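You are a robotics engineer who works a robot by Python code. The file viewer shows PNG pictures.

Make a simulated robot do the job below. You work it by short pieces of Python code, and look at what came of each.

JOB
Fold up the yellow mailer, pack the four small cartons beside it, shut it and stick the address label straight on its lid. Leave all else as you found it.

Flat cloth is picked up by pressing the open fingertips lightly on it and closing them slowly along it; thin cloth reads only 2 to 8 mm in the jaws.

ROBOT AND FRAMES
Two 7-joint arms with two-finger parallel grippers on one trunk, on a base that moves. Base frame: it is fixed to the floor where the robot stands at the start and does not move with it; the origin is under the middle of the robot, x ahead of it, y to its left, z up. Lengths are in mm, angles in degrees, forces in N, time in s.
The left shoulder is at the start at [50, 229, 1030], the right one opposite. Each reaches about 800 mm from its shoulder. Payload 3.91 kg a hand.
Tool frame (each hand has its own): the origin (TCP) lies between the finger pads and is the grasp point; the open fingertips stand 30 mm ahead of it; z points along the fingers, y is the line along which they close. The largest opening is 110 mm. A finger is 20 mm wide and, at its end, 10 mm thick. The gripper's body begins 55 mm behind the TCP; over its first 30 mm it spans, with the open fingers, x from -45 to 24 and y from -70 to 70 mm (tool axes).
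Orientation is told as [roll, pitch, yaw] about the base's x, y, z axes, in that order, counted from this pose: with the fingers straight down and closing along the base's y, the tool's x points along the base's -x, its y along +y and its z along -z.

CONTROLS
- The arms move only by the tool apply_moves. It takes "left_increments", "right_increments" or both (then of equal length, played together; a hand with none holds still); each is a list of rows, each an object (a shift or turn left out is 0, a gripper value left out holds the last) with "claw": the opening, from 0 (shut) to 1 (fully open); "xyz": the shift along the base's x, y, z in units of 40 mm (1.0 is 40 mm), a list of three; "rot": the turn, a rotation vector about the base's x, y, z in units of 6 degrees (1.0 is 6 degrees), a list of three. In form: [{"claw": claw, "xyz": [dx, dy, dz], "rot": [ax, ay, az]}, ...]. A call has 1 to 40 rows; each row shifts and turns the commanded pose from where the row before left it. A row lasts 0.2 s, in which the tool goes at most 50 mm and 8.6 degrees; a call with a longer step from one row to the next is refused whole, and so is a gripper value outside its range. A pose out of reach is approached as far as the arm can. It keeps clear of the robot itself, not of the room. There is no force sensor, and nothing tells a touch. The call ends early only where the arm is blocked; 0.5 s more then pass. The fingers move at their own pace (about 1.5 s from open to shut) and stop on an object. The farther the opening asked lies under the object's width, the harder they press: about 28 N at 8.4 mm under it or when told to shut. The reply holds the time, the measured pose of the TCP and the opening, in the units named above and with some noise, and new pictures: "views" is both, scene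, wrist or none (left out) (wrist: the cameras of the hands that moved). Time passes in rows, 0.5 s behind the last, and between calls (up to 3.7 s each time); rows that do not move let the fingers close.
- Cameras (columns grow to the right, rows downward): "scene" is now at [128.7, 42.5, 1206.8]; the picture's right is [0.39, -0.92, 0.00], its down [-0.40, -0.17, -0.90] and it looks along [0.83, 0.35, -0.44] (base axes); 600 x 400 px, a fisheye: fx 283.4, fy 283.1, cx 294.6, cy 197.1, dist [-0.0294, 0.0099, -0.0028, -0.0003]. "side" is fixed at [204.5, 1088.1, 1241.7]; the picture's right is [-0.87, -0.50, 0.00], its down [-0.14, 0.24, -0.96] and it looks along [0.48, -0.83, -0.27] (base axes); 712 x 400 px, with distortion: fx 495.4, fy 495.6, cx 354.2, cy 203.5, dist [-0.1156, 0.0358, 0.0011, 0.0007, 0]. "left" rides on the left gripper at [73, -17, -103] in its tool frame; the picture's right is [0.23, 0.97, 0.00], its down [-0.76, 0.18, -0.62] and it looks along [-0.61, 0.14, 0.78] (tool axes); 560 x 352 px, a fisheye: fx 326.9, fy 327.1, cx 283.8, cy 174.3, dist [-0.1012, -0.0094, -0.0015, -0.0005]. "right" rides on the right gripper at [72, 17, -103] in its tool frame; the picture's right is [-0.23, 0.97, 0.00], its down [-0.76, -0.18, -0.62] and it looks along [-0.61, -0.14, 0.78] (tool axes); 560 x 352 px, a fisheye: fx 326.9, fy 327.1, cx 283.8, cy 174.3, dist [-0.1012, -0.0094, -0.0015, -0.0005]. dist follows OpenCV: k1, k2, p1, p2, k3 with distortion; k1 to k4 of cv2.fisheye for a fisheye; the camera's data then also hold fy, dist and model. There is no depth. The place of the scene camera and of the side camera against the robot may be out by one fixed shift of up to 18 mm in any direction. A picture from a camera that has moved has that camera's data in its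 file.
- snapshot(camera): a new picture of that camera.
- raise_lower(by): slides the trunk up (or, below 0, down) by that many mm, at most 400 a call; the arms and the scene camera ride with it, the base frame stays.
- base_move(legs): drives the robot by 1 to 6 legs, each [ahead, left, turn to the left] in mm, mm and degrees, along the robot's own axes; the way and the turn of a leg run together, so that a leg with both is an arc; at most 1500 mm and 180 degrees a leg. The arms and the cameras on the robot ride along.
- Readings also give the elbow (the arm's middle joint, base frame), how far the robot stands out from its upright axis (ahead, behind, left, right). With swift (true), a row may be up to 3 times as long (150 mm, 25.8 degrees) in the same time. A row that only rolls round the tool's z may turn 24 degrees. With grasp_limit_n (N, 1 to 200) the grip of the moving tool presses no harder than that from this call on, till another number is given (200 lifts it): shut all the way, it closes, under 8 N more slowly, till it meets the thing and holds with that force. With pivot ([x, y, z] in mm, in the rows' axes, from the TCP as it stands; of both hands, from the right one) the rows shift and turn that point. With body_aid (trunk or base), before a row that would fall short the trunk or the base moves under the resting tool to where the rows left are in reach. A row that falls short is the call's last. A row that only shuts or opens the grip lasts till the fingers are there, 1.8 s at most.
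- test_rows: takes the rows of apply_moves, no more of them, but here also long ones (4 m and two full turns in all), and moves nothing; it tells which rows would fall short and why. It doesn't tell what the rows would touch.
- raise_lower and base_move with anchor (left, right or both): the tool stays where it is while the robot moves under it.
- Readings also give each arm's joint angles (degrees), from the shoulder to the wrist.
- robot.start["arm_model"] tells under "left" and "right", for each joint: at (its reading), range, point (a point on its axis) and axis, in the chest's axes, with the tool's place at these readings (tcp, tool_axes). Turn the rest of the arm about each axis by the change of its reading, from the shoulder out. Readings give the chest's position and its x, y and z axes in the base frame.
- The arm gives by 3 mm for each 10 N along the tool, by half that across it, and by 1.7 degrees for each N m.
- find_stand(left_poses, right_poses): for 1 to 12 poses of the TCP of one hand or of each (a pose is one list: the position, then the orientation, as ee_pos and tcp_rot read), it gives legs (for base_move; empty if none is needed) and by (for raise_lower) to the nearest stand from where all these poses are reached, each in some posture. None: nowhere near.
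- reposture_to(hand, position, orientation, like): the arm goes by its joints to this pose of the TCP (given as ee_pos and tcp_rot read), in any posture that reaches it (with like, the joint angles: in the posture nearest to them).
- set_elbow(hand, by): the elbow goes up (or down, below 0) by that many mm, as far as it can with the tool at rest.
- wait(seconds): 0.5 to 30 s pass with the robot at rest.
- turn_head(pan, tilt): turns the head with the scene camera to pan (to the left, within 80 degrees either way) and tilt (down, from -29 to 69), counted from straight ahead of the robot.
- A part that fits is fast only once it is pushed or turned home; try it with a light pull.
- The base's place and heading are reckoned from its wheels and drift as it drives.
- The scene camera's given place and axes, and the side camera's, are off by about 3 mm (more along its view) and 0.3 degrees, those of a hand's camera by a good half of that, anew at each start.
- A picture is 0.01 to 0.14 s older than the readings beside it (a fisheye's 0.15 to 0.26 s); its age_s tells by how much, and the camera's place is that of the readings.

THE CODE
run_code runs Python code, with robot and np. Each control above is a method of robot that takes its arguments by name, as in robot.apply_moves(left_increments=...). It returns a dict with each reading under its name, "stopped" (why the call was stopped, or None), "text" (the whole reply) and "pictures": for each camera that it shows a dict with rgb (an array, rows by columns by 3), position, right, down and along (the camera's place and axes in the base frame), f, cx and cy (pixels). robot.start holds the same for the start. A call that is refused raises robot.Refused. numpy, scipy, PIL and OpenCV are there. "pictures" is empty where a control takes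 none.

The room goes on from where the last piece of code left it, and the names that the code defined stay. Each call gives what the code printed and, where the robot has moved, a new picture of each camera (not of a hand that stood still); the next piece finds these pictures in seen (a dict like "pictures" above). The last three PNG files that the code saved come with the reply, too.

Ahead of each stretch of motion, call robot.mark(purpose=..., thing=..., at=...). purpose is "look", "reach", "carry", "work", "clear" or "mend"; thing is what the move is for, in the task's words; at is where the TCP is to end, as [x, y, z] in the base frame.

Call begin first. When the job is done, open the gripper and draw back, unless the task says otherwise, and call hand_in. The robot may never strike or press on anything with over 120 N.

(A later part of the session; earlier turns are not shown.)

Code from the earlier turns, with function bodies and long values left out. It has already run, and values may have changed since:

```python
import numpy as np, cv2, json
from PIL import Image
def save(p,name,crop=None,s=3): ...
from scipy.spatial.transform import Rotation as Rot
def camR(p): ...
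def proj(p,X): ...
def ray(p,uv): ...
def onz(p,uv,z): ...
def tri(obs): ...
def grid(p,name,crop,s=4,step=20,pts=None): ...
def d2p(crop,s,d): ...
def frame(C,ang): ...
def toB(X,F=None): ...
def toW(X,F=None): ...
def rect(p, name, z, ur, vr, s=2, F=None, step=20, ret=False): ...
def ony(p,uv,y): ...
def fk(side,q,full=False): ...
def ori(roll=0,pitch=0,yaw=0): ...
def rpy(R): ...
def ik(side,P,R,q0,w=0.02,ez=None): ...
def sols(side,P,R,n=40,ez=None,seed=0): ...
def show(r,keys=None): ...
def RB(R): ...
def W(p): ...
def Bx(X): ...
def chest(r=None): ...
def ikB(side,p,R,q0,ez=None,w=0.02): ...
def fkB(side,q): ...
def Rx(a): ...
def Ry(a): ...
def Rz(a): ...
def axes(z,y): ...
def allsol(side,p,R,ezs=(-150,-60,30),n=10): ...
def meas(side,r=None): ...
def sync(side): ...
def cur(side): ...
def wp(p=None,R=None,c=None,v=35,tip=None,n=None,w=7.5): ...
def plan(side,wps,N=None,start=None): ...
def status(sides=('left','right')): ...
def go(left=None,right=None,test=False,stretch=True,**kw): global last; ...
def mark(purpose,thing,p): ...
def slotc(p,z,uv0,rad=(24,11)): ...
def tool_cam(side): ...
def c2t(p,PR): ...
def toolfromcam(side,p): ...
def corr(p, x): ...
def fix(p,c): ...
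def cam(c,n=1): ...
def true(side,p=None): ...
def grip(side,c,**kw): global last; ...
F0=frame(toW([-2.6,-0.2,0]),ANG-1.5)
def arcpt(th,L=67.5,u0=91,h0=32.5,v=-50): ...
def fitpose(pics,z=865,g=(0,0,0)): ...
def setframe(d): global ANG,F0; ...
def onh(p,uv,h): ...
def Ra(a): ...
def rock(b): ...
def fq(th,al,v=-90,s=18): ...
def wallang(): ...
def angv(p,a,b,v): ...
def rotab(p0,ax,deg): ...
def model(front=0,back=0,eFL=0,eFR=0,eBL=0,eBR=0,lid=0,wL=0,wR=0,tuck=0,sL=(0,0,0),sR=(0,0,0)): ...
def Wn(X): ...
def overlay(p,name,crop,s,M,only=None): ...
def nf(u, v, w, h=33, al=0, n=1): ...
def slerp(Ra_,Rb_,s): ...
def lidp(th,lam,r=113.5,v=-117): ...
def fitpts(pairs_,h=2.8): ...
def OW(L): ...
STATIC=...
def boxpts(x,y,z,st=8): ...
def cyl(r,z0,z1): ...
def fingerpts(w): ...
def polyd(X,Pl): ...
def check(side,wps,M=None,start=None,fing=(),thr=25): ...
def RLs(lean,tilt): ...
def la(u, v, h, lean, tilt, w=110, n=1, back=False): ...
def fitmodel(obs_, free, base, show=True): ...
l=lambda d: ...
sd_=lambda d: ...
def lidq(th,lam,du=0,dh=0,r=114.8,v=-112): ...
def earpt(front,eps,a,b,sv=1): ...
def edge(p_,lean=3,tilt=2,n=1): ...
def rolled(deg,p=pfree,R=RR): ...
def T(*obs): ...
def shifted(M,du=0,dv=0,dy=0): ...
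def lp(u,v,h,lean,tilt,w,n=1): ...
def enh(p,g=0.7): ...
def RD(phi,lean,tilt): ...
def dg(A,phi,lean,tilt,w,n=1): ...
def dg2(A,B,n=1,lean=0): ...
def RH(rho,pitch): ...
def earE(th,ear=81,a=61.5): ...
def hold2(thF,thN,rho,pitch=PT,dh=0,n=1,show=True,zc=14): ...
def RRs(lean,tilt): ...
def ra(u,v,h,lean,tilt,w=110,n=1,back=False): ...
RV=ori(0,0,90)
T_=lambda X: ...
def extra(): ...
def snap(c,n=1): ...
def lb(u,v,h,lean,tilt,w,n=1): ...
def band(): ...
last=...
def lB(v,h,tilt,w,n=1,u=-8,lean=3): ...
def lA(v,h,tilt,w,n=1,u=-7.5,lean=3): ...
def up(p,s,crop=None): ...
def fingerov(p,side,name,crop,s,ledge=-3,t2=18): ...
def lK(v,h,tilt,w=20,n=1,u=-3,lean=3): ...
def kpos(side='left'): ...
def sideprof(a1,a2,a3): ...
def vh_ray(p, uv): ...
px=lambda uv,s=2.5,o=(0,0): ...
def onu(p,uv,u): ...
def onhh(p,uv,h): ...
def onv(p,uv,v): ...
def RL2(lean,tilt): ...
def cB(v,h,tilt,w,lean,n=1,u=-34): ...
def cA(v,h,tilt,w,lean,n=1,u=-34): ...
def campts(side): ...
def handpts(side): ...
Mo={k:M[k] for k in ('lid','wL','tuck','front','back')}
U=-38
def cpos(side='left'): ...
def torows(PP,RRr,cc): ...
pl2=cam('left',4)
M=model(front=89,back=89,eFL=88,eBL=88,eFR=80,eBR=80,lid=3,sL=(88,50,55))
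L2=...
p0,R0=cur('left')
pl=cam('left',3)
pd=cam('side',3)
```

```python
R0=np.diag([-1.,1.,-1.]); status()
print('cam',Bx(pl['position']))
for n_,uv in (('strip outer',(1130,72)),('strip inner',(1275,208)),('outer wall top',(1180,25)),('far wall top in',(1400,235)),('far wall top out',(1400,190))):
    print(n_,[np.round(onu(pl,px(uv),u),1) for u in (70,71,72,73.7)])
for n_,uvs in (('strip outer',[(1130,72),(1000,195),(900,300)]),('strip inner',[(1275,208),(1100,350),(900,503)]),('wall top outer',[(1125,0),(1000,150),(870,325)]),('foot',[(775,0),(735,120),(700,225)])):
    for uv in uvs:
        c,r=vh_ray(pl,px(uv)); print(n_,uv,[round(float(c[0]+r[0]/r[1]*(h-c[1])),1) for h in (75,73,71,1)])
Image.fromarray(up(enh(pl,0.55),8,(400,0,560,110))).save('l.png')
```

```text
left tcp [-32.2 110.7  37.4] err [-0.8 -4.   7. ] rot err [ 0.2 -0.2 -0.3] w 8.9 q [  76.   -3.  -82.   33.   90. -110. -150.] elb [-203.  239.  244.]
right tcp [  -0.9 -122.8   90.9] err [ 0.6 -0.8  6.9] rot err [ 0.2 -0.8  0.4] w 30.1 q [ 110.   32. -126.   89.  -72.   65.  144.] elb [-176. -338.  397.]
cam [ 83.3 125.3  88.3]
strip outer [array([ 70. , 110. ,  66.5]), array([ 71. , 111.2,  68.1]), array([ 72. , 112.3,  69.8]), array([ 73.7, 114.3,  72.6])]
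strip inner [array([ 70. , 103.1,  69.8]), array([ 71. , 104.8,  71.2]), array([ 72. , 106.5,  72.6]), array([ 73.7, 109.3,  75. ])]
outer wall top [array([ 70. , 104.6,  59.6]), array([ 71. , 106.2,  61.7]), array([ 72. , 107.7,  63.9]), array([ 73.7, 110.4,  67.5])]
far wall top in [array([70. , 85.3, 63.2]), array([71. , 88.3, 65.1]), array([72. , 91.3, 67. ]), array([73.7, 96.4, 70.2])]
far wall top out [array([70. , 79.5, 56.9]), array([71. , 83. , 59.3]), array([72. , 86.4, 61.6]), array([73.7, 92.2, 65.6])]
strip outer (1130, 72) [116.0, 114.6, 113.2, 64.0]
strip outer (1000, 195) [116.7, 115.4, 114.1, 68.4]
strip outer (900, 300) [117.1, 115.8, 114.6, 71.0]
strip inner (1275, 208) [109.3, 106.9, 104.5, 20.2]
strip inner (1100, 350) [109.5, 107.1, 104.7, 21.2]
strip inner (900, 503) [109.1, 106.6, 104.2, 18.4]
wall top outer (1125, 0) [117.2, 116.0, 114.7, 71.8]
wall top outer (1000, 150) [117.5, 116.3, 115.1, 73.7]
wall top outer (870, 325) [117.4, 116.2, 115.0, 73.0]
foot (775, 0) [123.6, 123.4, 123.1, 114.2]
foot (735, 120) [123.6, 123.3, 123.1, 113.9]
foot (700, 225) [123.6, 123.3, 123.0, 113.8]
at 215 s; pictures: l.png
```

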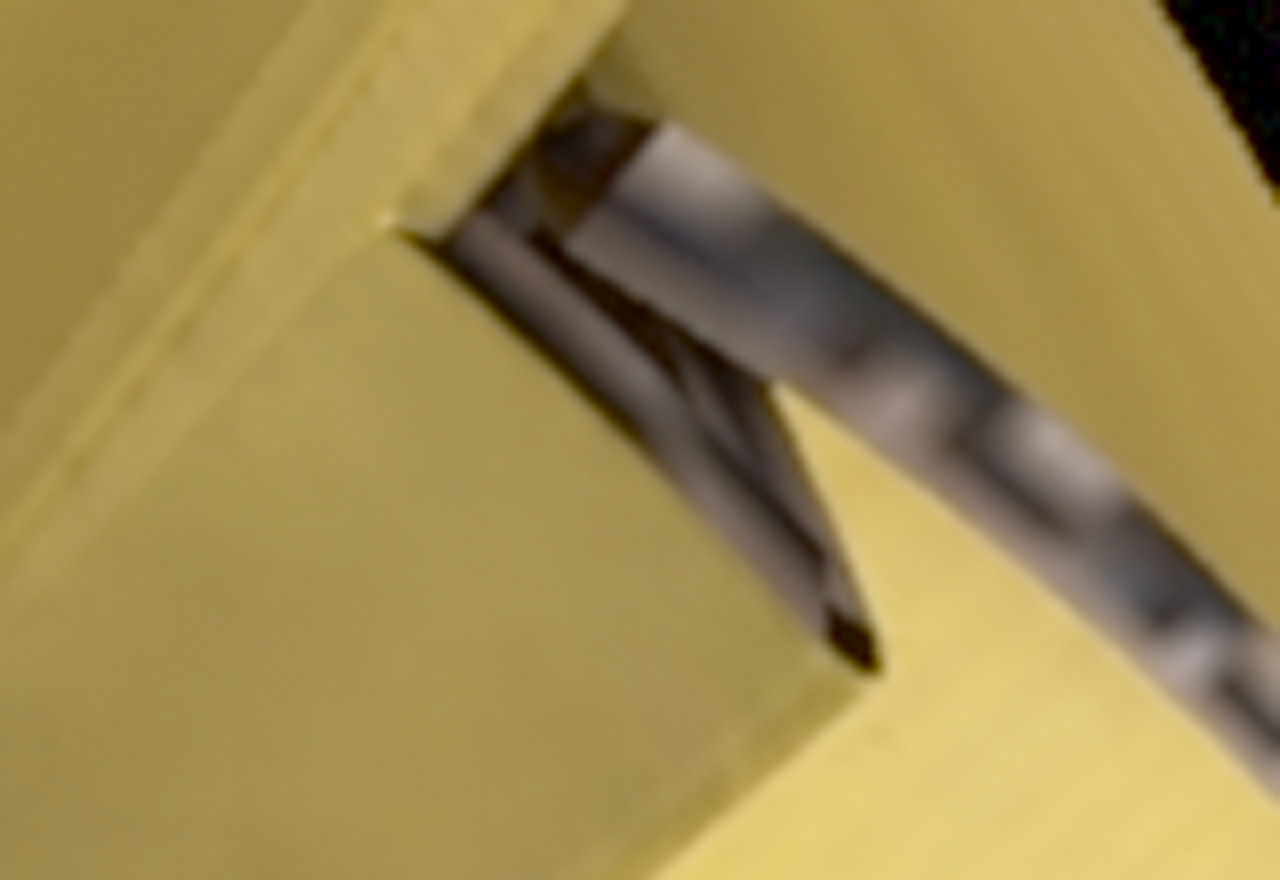

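```python
pc,Rc=cur('left'); TP=np.array([24,-4.5,-55.]); pv=pc+Rc@TP; print(pv)
Lw=[wp(pv+[0,0,7],RL2(32.5,0),c=6,tip=TP,n=2),wp(pv+[0,0,7],RL2(32.5,-2),c=0,tip=TP,n=2),wp(pv+[0,0,6],RL2(32.5,-5),tip=TP,n=2),wp(pv+[0,0,-5],RL2(32.5,-5),tip=TP,n=3),wp(pv+[0,0,-5],n=1,tip=TP)]
check('left',Lw,Mo,thr=30)
LEAD=0
mark('work','yellow mailer: left inner wall tabs',pv-RL2(32.5,-5)@TP+[0,0,-5])
go(left=Lw); extra(); cpos()
pl=cam('left',3); Image.fromarray(up(enh(pl),2.5)).save('l.png')
```

```text
[ 17.2 119.2  65.6]
left 10 rows {'signboard': (27.5, 2), 'gusR': (22.0, 0), 'front': (11.3, 9), 'hmin': (53.8, 9), 'f:hmin': (-4.6, 9)}
t 217.2 10 rows
left tcp [-27.6 111.1  36.8] err [ 5.  -6.5  9.9] rot err [-2.8 -1.8  0.5] w 9.7 q [  76.   -6.  -82.   26.   88. -110. -152.] elb [-203.  215.  245.]
extra: [] []
outer pad corner [-32.9 117.6   5.3] inner [-32.8 108.    4.9] rail [ 22.6 110.8  71. ] y [ 0. -1. -0.] w 9.7
at 217 s; pictures: scene, left, side, l.png
```

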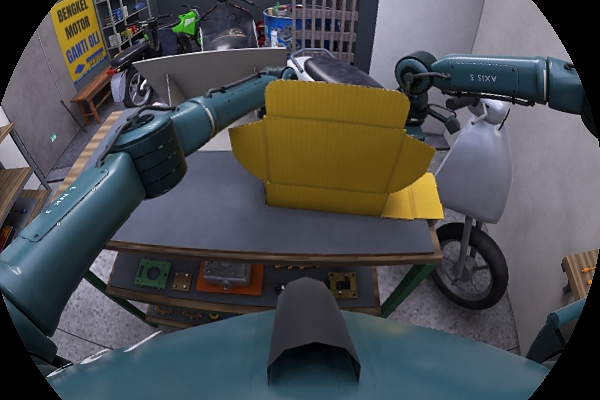

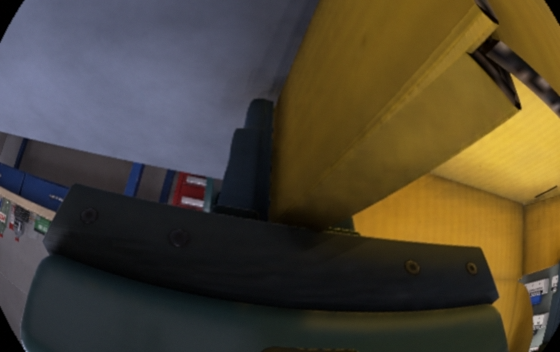

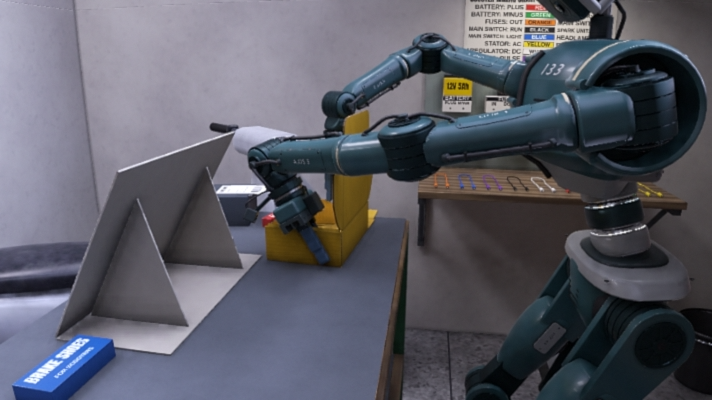

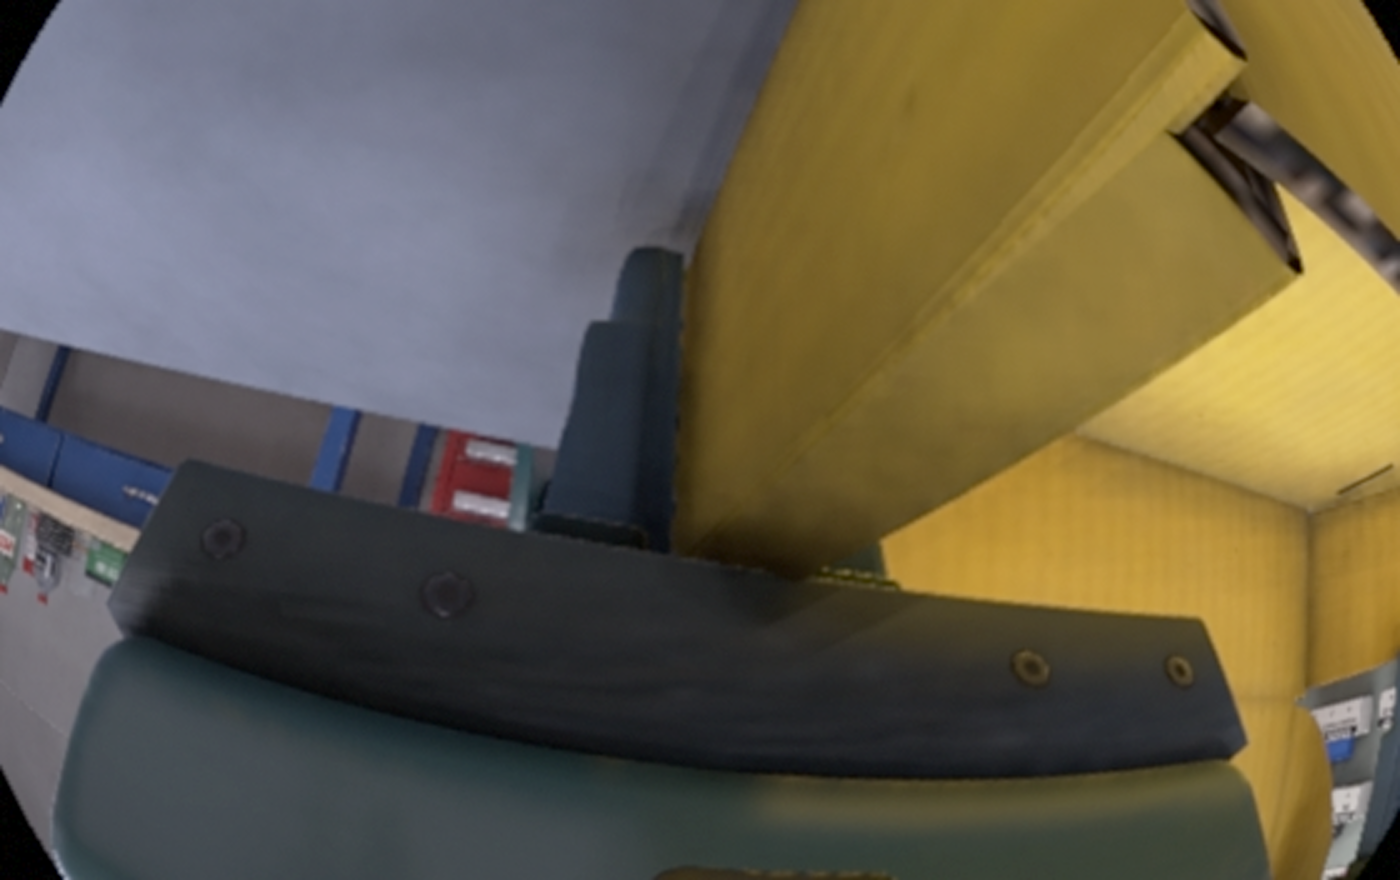

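```python
print('cam',Bx(pl['position']))
for n_,uv in (('strip outer',(1172,133)),('strip inner',(1302,270)),('outer wall top in',(1245,58)),('outer wall top out',(1188,8))):
    print(n_,[np.round(onu(pl,px(uv),u),1) for u in (75,76,77,78,79)])
for n_,uvs in (('strip outer',[(1172,133),(1000,275),(900,360)]),('strip inner',[(1302,270),(1100,418),(900,532)]),('wall top outer',[(1188,8),(1030,185),(900,330)]),('foot',[(797,0),(745,130),(700,240)])):
    for uv in uvs:
        c,r=vh_ray(pl,px(uv)); print(n_,uv,[round(float(c[0]+r[0]/r[1]*(h-c[1])),1) for h in (73,71,69,1)])
pd=cam('side',4); ps=cam('scene',4); pr=cam('right',3)
Image.fromarray(up(enh(pd),5,(200,90,400,280))).save('d.png'); Image.fromarray(up(enh(ps),4.5,(160,40,460,230))).save('s.png')
M=model(front=89,back=89,eFL=88,eBL=88,eFR=80,eBR=80,lid=3,sL=(90,90,90))
overlay(enh(pr),'r.png',np.array([100,0,500,220]),3.5,M,only=('base','front','back','oR','iR')); status()
```

```text
cam [ 87.7 126.8  86.9]
strip outer [array([ 75. , 111.5,  68. ]), array([ 76. , 112.7,  69.5]), array([ 77. , 113.9,  70.9]), array([ 78. , 115.1,  72.4]), array([ 79. , 116.3,  73.9])]
strip inner [array([ 75. , 105.1,  70.9]), array([ 76. , 106.8,  72.1]), array([ 77. , 108.5,  73.4]), array([ 78. , 110.2,  74.6]), array([ 79. , 111.9,  75.9])]
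outer wall top in [array([ 75. , 102.5,  57.1]), array([ 76. , 104.4,  59.4]), array([ 77. , 106.3,  61.8]), array([ 78. , 108.2,  64.1]), array([ 79. , 110.1,  66.5])]
outer wall top out [array([ 75. , 106.1,  55.9]), array([ 76. , 107.7,  58.4]), array([ 77. , 109.4,  60.8]), array([ 78. , 111. ,  63.2]), array([ 79. , 112.6,  65.7])]
strip outer (1172, 133) [115.5, 113.9, 112.3, 57.3]
strip outer (1000, 275) [116.4, 114.9, 113.4, 62.4]
strip outer (900, 360) [116.9, 115.4, 114.0, 65.4]
strip inner (1302, 270) [108.0, 105.3, 102.6, 10.5]
strip inner (1100, 418) [107.6, 104.8, 102.0, 8.0]
strip inner (900, 532) [107.8, 105.1, 102.3, 9.5]
wall top outer (1188, 8) [117.5, 116.2, 114.8, 69.4]
wall top outer (1030, 185) [117.7, 116.4, 115.1, 70.6]
wall top outer (900, 330) [117.7, 116.4, 115.1, 70.8]
foot (797, 0) [125.0, 124.7, 124.4, 115.5]
foot (745, 130) [125.0, 124.7, 124.4, 115.5]
foot (700, 240) [125.1, 124.8, 124.5, 116.0]
left tcp [-27.6 111.1  36.8] err [ 5.  -6.5  9.9] rot err [-2.8 -1.8  0.5] w 9.7 q [  76.   -6.  -82.   26.   88. -110. -152.] elb [-203.  215.  245.]
right tcp [  -1.3 -122.5   90.9] err [ 0.2 -0.5  6.9] rot err [ 0.3 -0.8  0.6] w 30.4 q [ 109.   32. -126.   89.  -72.   65.  144.] elb [-176. -338.  397.]
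at 217 s; pictures: d.png, s.png, r.png
```

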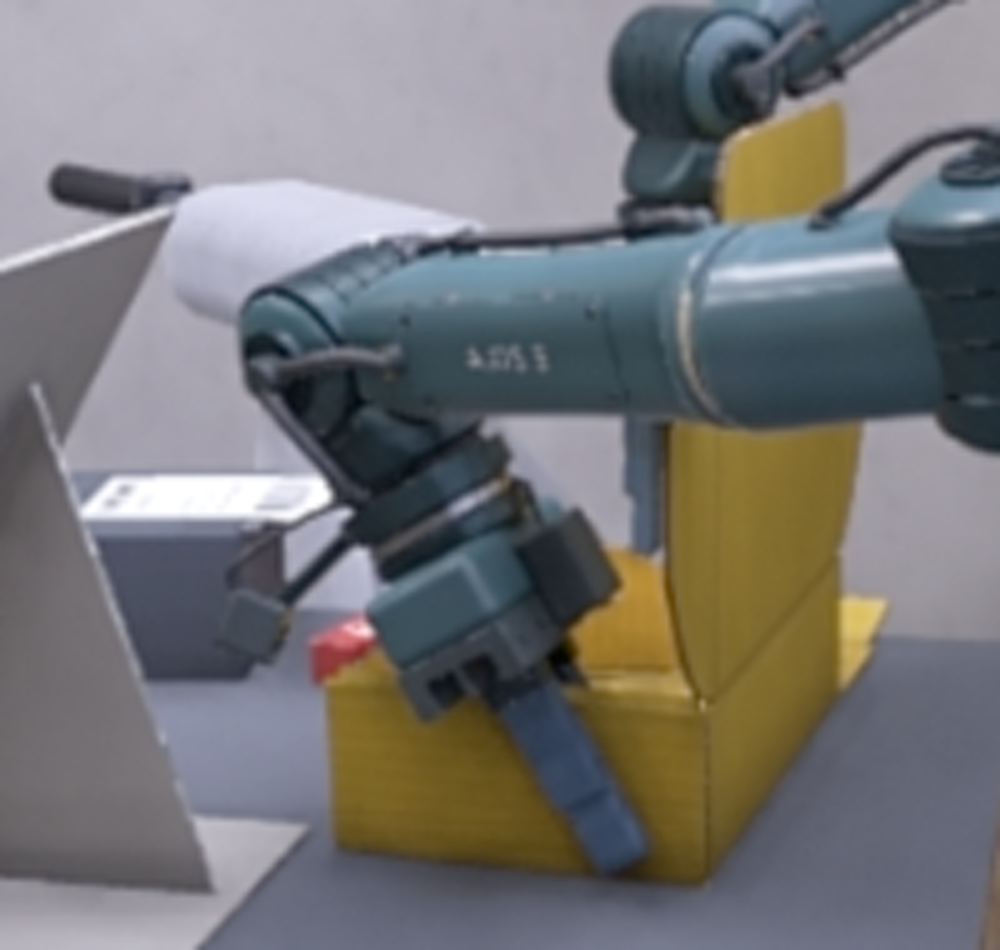

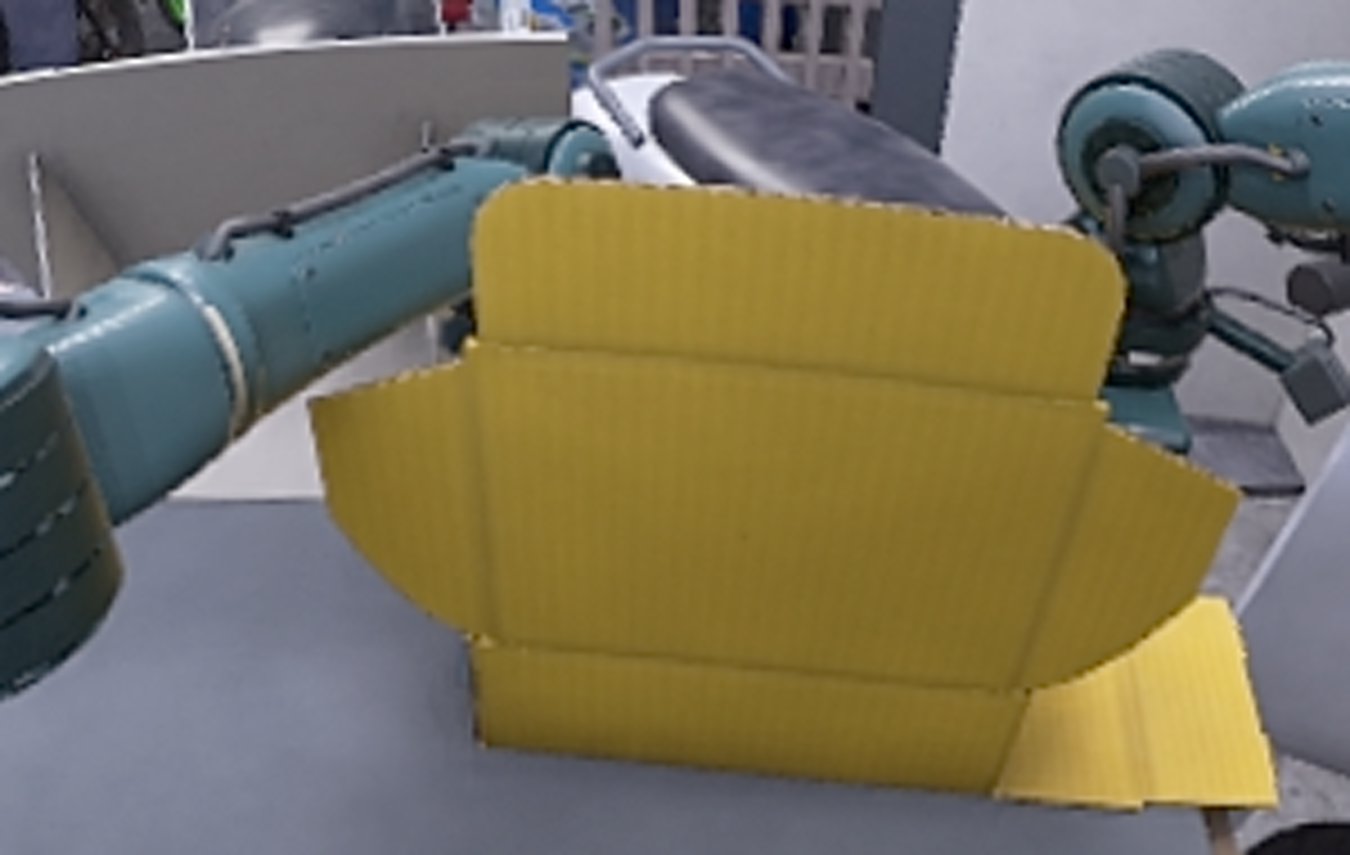

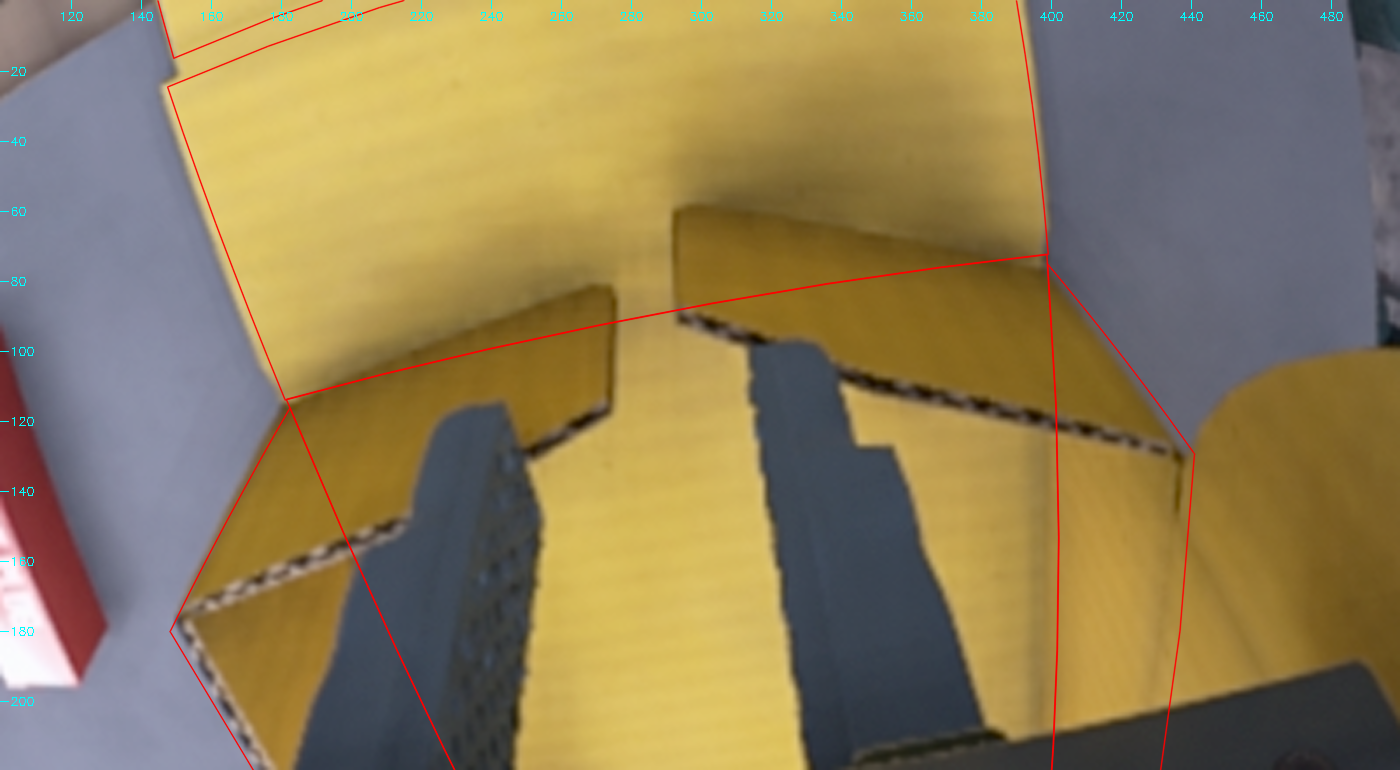

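```python
def fake(p,side,Pb,Rb):
    P,R=toolfromcam(side,p.get('raw',p)); Pn=W(np.array(Pb,float)); Rn=RB(Rb); D=Rn@R.T
    q=dict(p); q['position']=Pn+D@(p['position']-P)
    for k in ('right','down','along'): q[k]=D@np.array(p[k])
    return q
Rv=lambda a:Rot.from_rotvec(a,degrees=True).as_matrix()
for nm,rail,Rb,pts in (('before',[17.6,108.3,80.5],Rv([0.3,-0.4,-0.2])@RL2(30.5,0),[(1175,3)]),('pressed',[18.1,109.6,72.5],Rv([0.2,-0.2,-0.3])@RL2(30.5,0),[(1275,208),(1130,72)])):
    q=fake(pl,'left',np.array(rail)-Rb@np.array([24,0,-55]),Rb); print(nm,'cam',Bx(q['position']))
    for uv in pts: print(uv,[np.round(onu(q,px(uv),u),1) for u in (71,71.5,72)])
    L_=[(1175,3),(900,345),(935,5),(780,280),(750,0),(680,240)] if nm=='before' else []
    for uv in L_:
        c,r=vh_ray(q,px(uv)); print('  ',uv,[round(float(c[0]+r[0]/r[1]*(h-c[1])),1) for h in (75,73,71,69,1)])
```

```text
before cam [ 82.8 124.   96.6]
(1175, 3) [array([ 71. , 105. ,  68.8]), array([ 71.5, 105.8,  70. ]), array([ 72. , 106.6,  71.2])]
   (1175, 3) [109.2, 107.8, 106.5, 105.1, 58.6]
   (900, 345) [108.9, 107.5, 106.1, 104.7, 57.3]
   (935, 5) [116.4, 115.7, 115.0, 114.3, 90.5]
   (780, 280) [116.7, 116.0, 115.3, 114.6, 91.7]
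   (750, 0) [122.1, 121.9, 121.7, 121.5, 115.5]
   (680, 240) [121.8, 121.6, 121.4, 121.3, 114.6]
pressed cam [ 83.3 125.2  88.3]
(1275, 208) [array([ 71. , 104.7,  71.3]), array([ 71.5, 105.5,  72. ]), array([ 72. , 106.4,  72.6])]
(1130, 72) [array([ 71. , 111.1,  68.2]), array([ 71.5, 111.6,  69. ]), array([ 72. , 112.2,  69.8])]
at 217 s; pictures: none, as the robot has not moved
```

```python
Rw=[wp([4,-122,108],n=2),wp([10,-100,118],slerp(RV,RRs(3,0),0.4) if 'slerp' in globals() else None,n=4.5),wp([4,-45,90],RRs(3,10),n=7),wp([2,-28,55],RRs(3,18),n=3),wp([2,-28,55],n=1.5)]
Pl_,Rl_=toolfromcam('left',snap('left')); LH=Bx(Pl_+np.concatenate([handpts('left'),fingerpts(10)])@Rl_.T)
def handgap(side,wps,other,start=None):
    PP,RRr,cc=plan(side,wps,start=start); from scipy.spatial import cKDTree; T=cKDTree(other); H=handpts(side)
    d=[T.query(Bx(P_+np.concatenate([H,fingerpts(c)])@R_.T))[0].min() for P_,R_,c in zip(PP,RRr,cc)]; print('gap to other hand',round(min(d),1),int(np.argmin(d)))
Mo2={k:M[k] for k in ('lid','wR','tuck','front','back','eFR','eBR')}
check('right',Rw,Mo2,fing=('eFR','eBR','front','back'),thr=30); handgap('right',Rw,LH); go(right=Rw,test=True);
```

```text
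right 18 rows {'lid': (0.1, 0), 'wR': (0.1, 0), 'tuck': (3.6, 2), 'eFR': (20.9, 18), 'f:eFR': (0.2, 0), 'eBR': (24.3, 18), 'f:eBR': (0.2, 0), 'hmin': (84.4, 18), 'f:hmin': (18.1, 17)}
gap to other hand 16.0 16
18 rows; every row is in reach
at 217 s; pictures: scene, side
```

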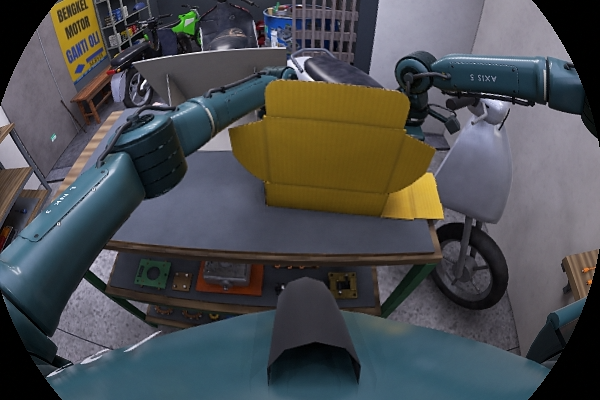

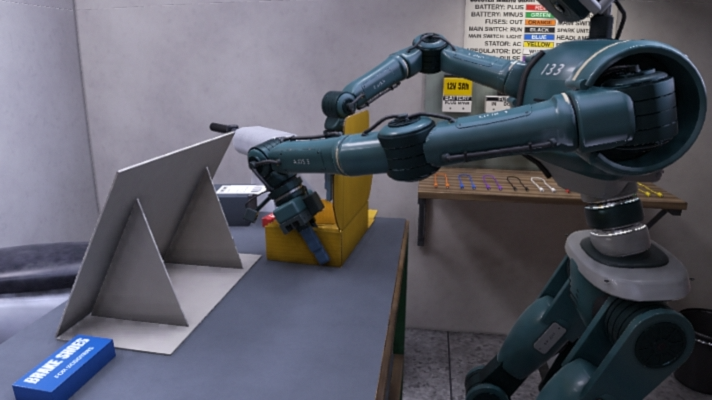

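```python
Rw=[wp([7,-122,108],n=2),wp([17,-100,118],slerp(RV,RRs(3,0),0.4),n=4.5),wp([8,-50,90],RRs(3,10),n=7),wp([4,-32,56],RRs(3,19),n=3),wp([4,-32,55],n=2)]
check('right',Rw,Mo2,fing=('eFR','eBR','front','back'),thr=30); handgap('right',Rw,LH)
def armgap(side,wps,Ms,r=45,start=None,q=None,step=2):
    q=np.array(last[side+'_joint angles'],float) if q is None else q
    PP,RRr,cc=plan(side,wps,start=start); out={}
    obs_={k:Bx(v) for k,v in STATIC.items()}; obs_.update(Ms)
    for i in list(range(0,len(PP),step))+[len(PP)-1]:
        o=ikB(side,Bx(PP[i]),F0[1]@RRr[i],q); q=o[0] if isinstance(o,tuple) else o
        pts=fkB(side,q)[2]; X=np.linspace(pts[3],pts[5],25)
        for k,Pl in obs_.items():
            d=polyd(X,Pl).min()-r
            if d<out.get(k,(1e9,))[0]: out[k]=(round(float(d),1),i)
    print('forearm',{k:v for k,v in out.items() if v[0]<40},'q end',np.round(q)); return q
armgap('right',Rw,Mo2)
mark('look','yellow mailer: left tabs and slots',[4,-32,55])
go(right=Rw); extra()
pr=cam('right',6); Image.fromarray(up(enh(pr,0.8),2.5)).save('r.png')
```

```text
right 19 rows {'lid': (0.1, 0), 'wR': (0.1, 0), 'tuck': (6.0, 1), 'eFR': (17.9, 19), 'f:eFR': (0.2, 0), 'eBR': (22.4, 19), 'f:eBR': (0.2, 0), 'hmin': (82.9, 19), 'f:hmin': (17.9, 19)}
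gap to other hand 21.1 16
forearm {'lid': (23.7, 19), 'wR': (25.7, 19), 'tuck': (13.4, 16)} q end [  92.   29. -109.   80.  -69.   59.   50.]
t 222.0 19 rows
right tcp [  5.8 -32.4  56.9] err [ 1.8 -0.4  1.9] rot err [0.3 0.1 0.5] w 31.1 q [  91.   30. -108.   80.  -70.   60.   49.] elb [-161. -318.  318.]
extra: [] []
at 222 s; pictures: scene, right, side, r.png
```

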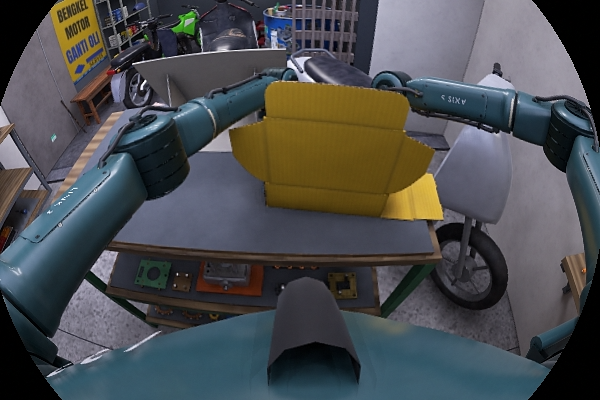

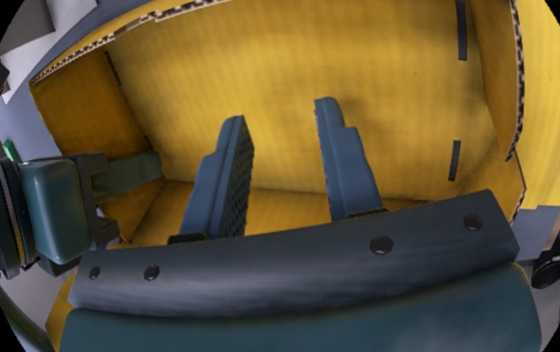

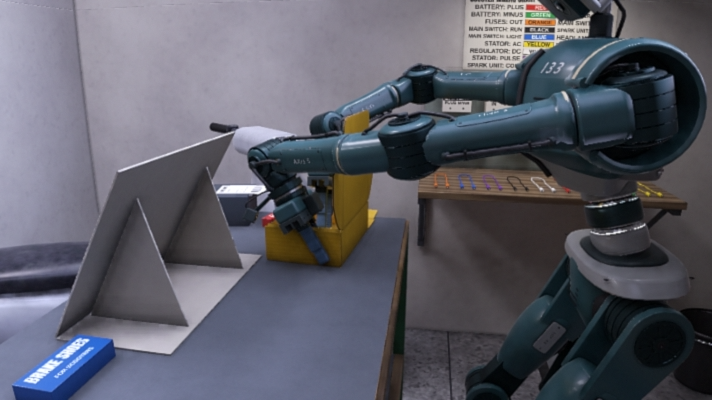

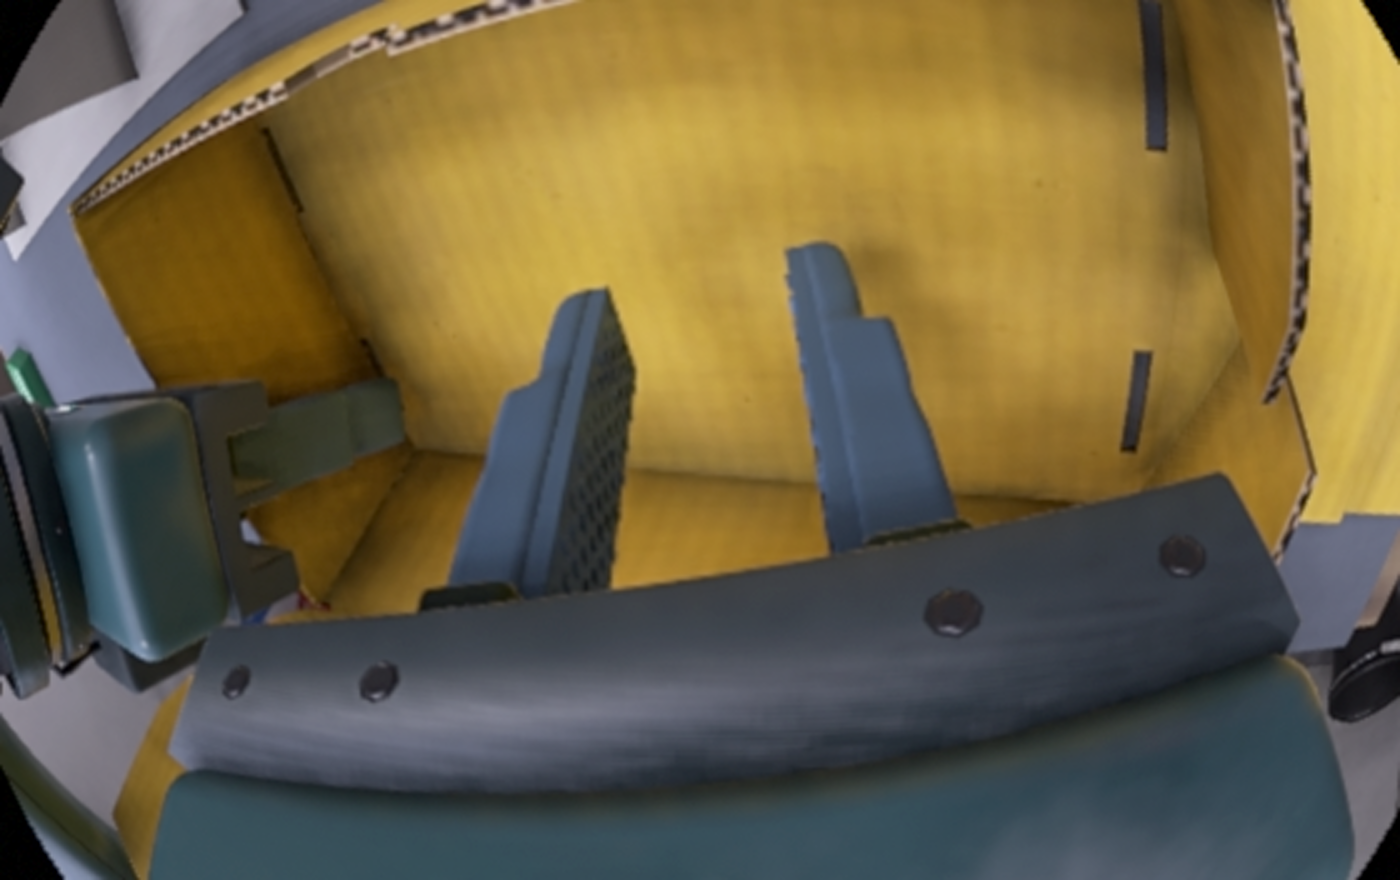

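```python
pr=cam('right',12); prT=pr
def lz(p,s,crop,g=0.6):
    im=enh(p,g)['rgb'][crop[1]:crop[3],crop[0]:crop[2]]
    return cv2.resize(im,None,fx=s,fy=s,interpolation=cv2.INTER_LANCZOS4)
Image.fromarray(lz(pr,14,(85,35,155,105))).save('a.png'); Image.fromarray(lz(pr,14,(120,120,190,190))).save('b.png')
# face-on view of the wall's foot
def face(p,v,ur,hr,s):
    us=np.arange(ur[1],ur[0],-1/s); hs=np.arange(hr[1],hr[0],-1/s); Uu,Hh=np.meshgrid(us,hs)
    uv=proj(p,Wn(np.stack([Uu.ravel(),np.full(Uu.size,v),Hh.ravel()],1))).astype(np.float32).reshape(Uu.shape+(2,))
    im=cv2.remap(enh(p,0.6)['rgb'],uv[...,0],uv[...,1],cv2.INTER_LANCZOS4)
    for h in range(int(np.ceil(hr[0]/5))*5,hr[1],5):
        y=int((hr[1]-h)*s); cv2.line(im,(0,y),(10,y),(255,0,0),1); cv2.putText(im,str(h),(12,y+4),0,.4,(255,0,0),1)
    for u in range(int(np.ceil(ur[0]/10))*10,ur[1],10):
        x=int((ur[1]-u)*s); cv2.line(im,(x,0),(x,10),(255,0,0),1); cv2.putText(im,str(u),(x-10,22),0,.4,(255,0,0),1)
    return im
Image.fromarray(face(pr,108,(-75,85),(-15,80),9)).save('c.png')
for uv in ((1151,0),(1157,150),(1142,352),(1129,451)): print(onhh(pr,px(uv),3))
for uv in ((1147,150),(1167,150),(1133,352),(1152,352)): print(onhh(pr,px(uv),3))
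```

```text
[  54.6 -109.6    3. ]
[  24.2 -108.8    3. ]
[ -23.1 -107.8    3. ]
[ -52.5 -107.9    3. ]
[  24.  -106.7    3. ]
[  24.4 -111.     3. ]
[ -23.3 -105.6    3. ]
[ -23.  -110.2    3. ]
at 222 s; pictures: a.png, b.png, c.png
```

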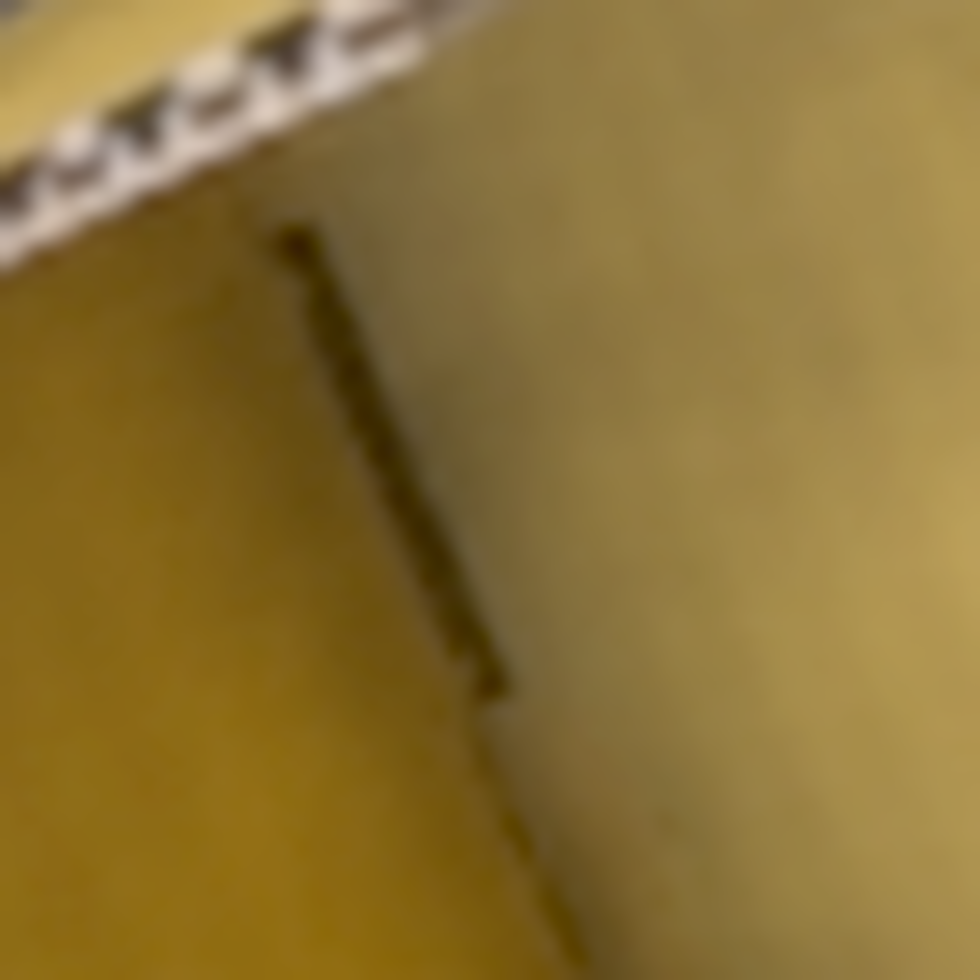

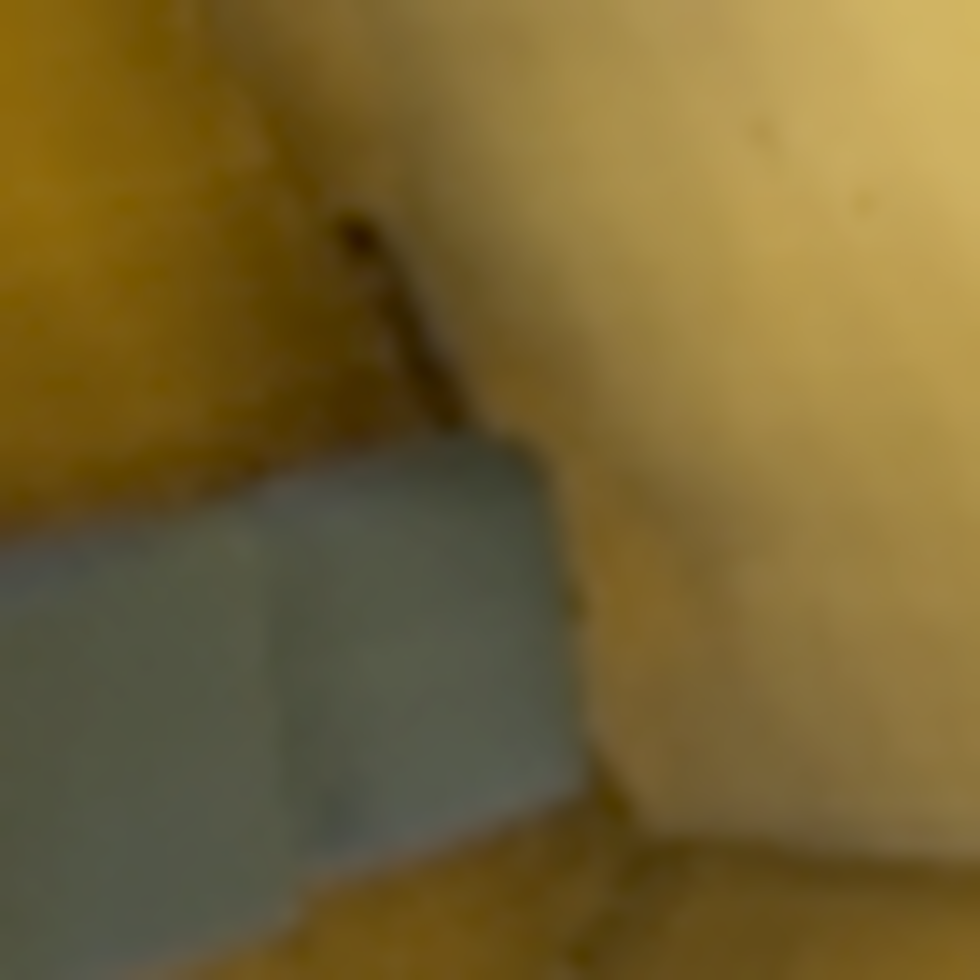

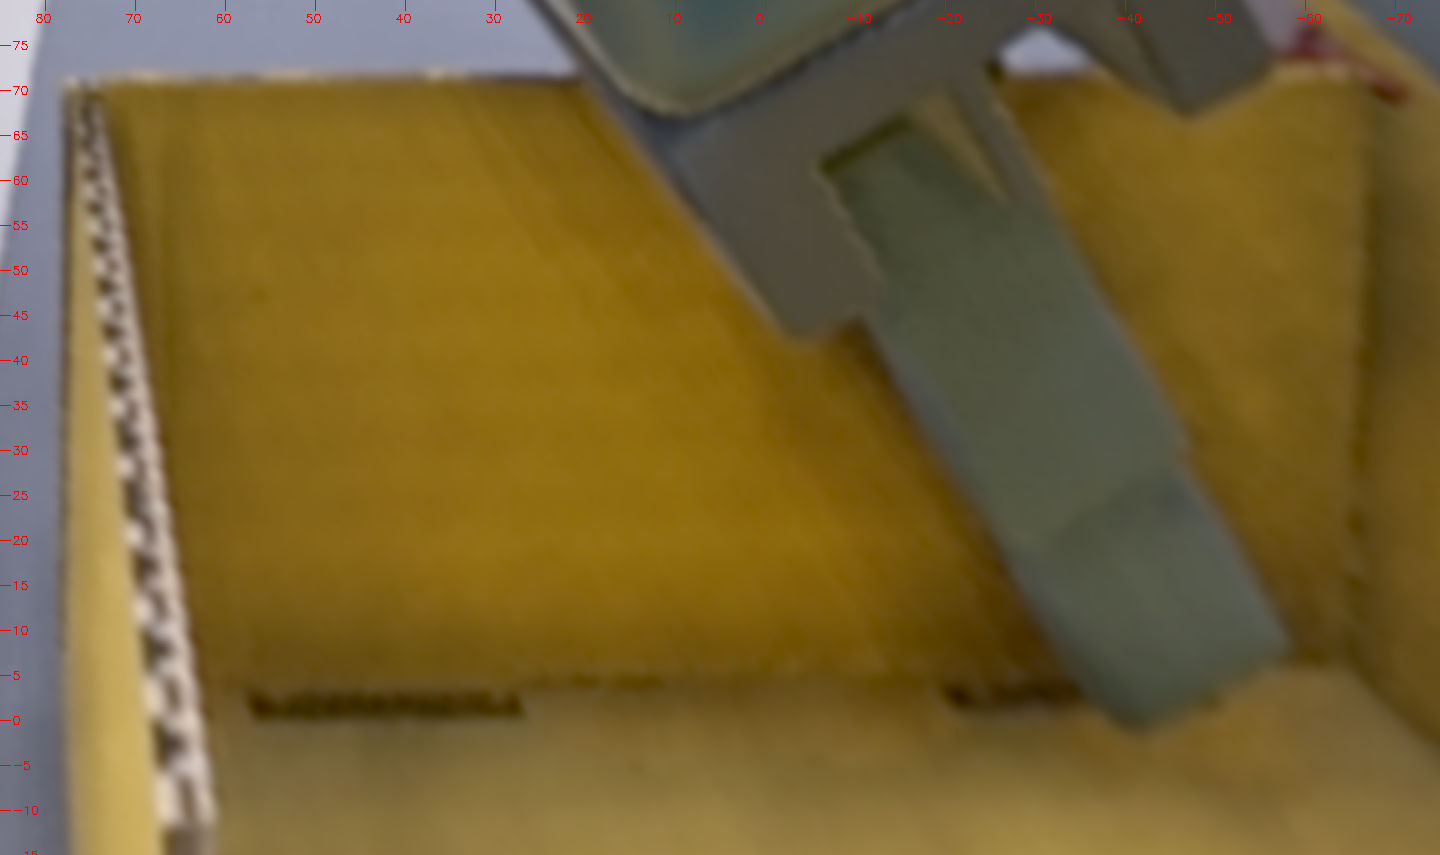

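```python
Lw=[wp(pv+[0,0,0],RL2(32.5,0),c=16,tip=[24,-8,-55],n=3),wp(pv+[0,0,0],tip=[24,-8,-55],n=3)]
mark('work','yellow mailer: left inner wall tabs',pv-RL2(32.5,0)@np.array([24,-8,-55]))
LEAD=2
go(left=Lw); extra(); cpos()
pr=cam('right',12); pl=cam('left',3)
Image.fromarray(np.concatenate([face(prT,108,(-75,85),(-15,20),9),face(pr,108,(-75,85),(-15,80),9)])).save('c.png'); Image.fromarray(up(enh(pl),2.5)).save('l.png')
```

```text
t 223.3 6 rows
left tcp [-28.3 110.2  34.7] err [ 4.3 -1.   2.6] rot err [ 0.6 -1.4  0.3] w 16.1 q [  75.   -5.  -81.   28.   88. -110. -152.] elb [-200.  223.  245.]
extra: [] []
outer pad corner [-33.2 118.    3.9] inner [-33.2 101.9   3.8] rail [ 22.7 109.6  69.4] y [ 0. -1. -0.] w 16.1
at 223 s; pictures: scene, left, side, c.png, l.png
```

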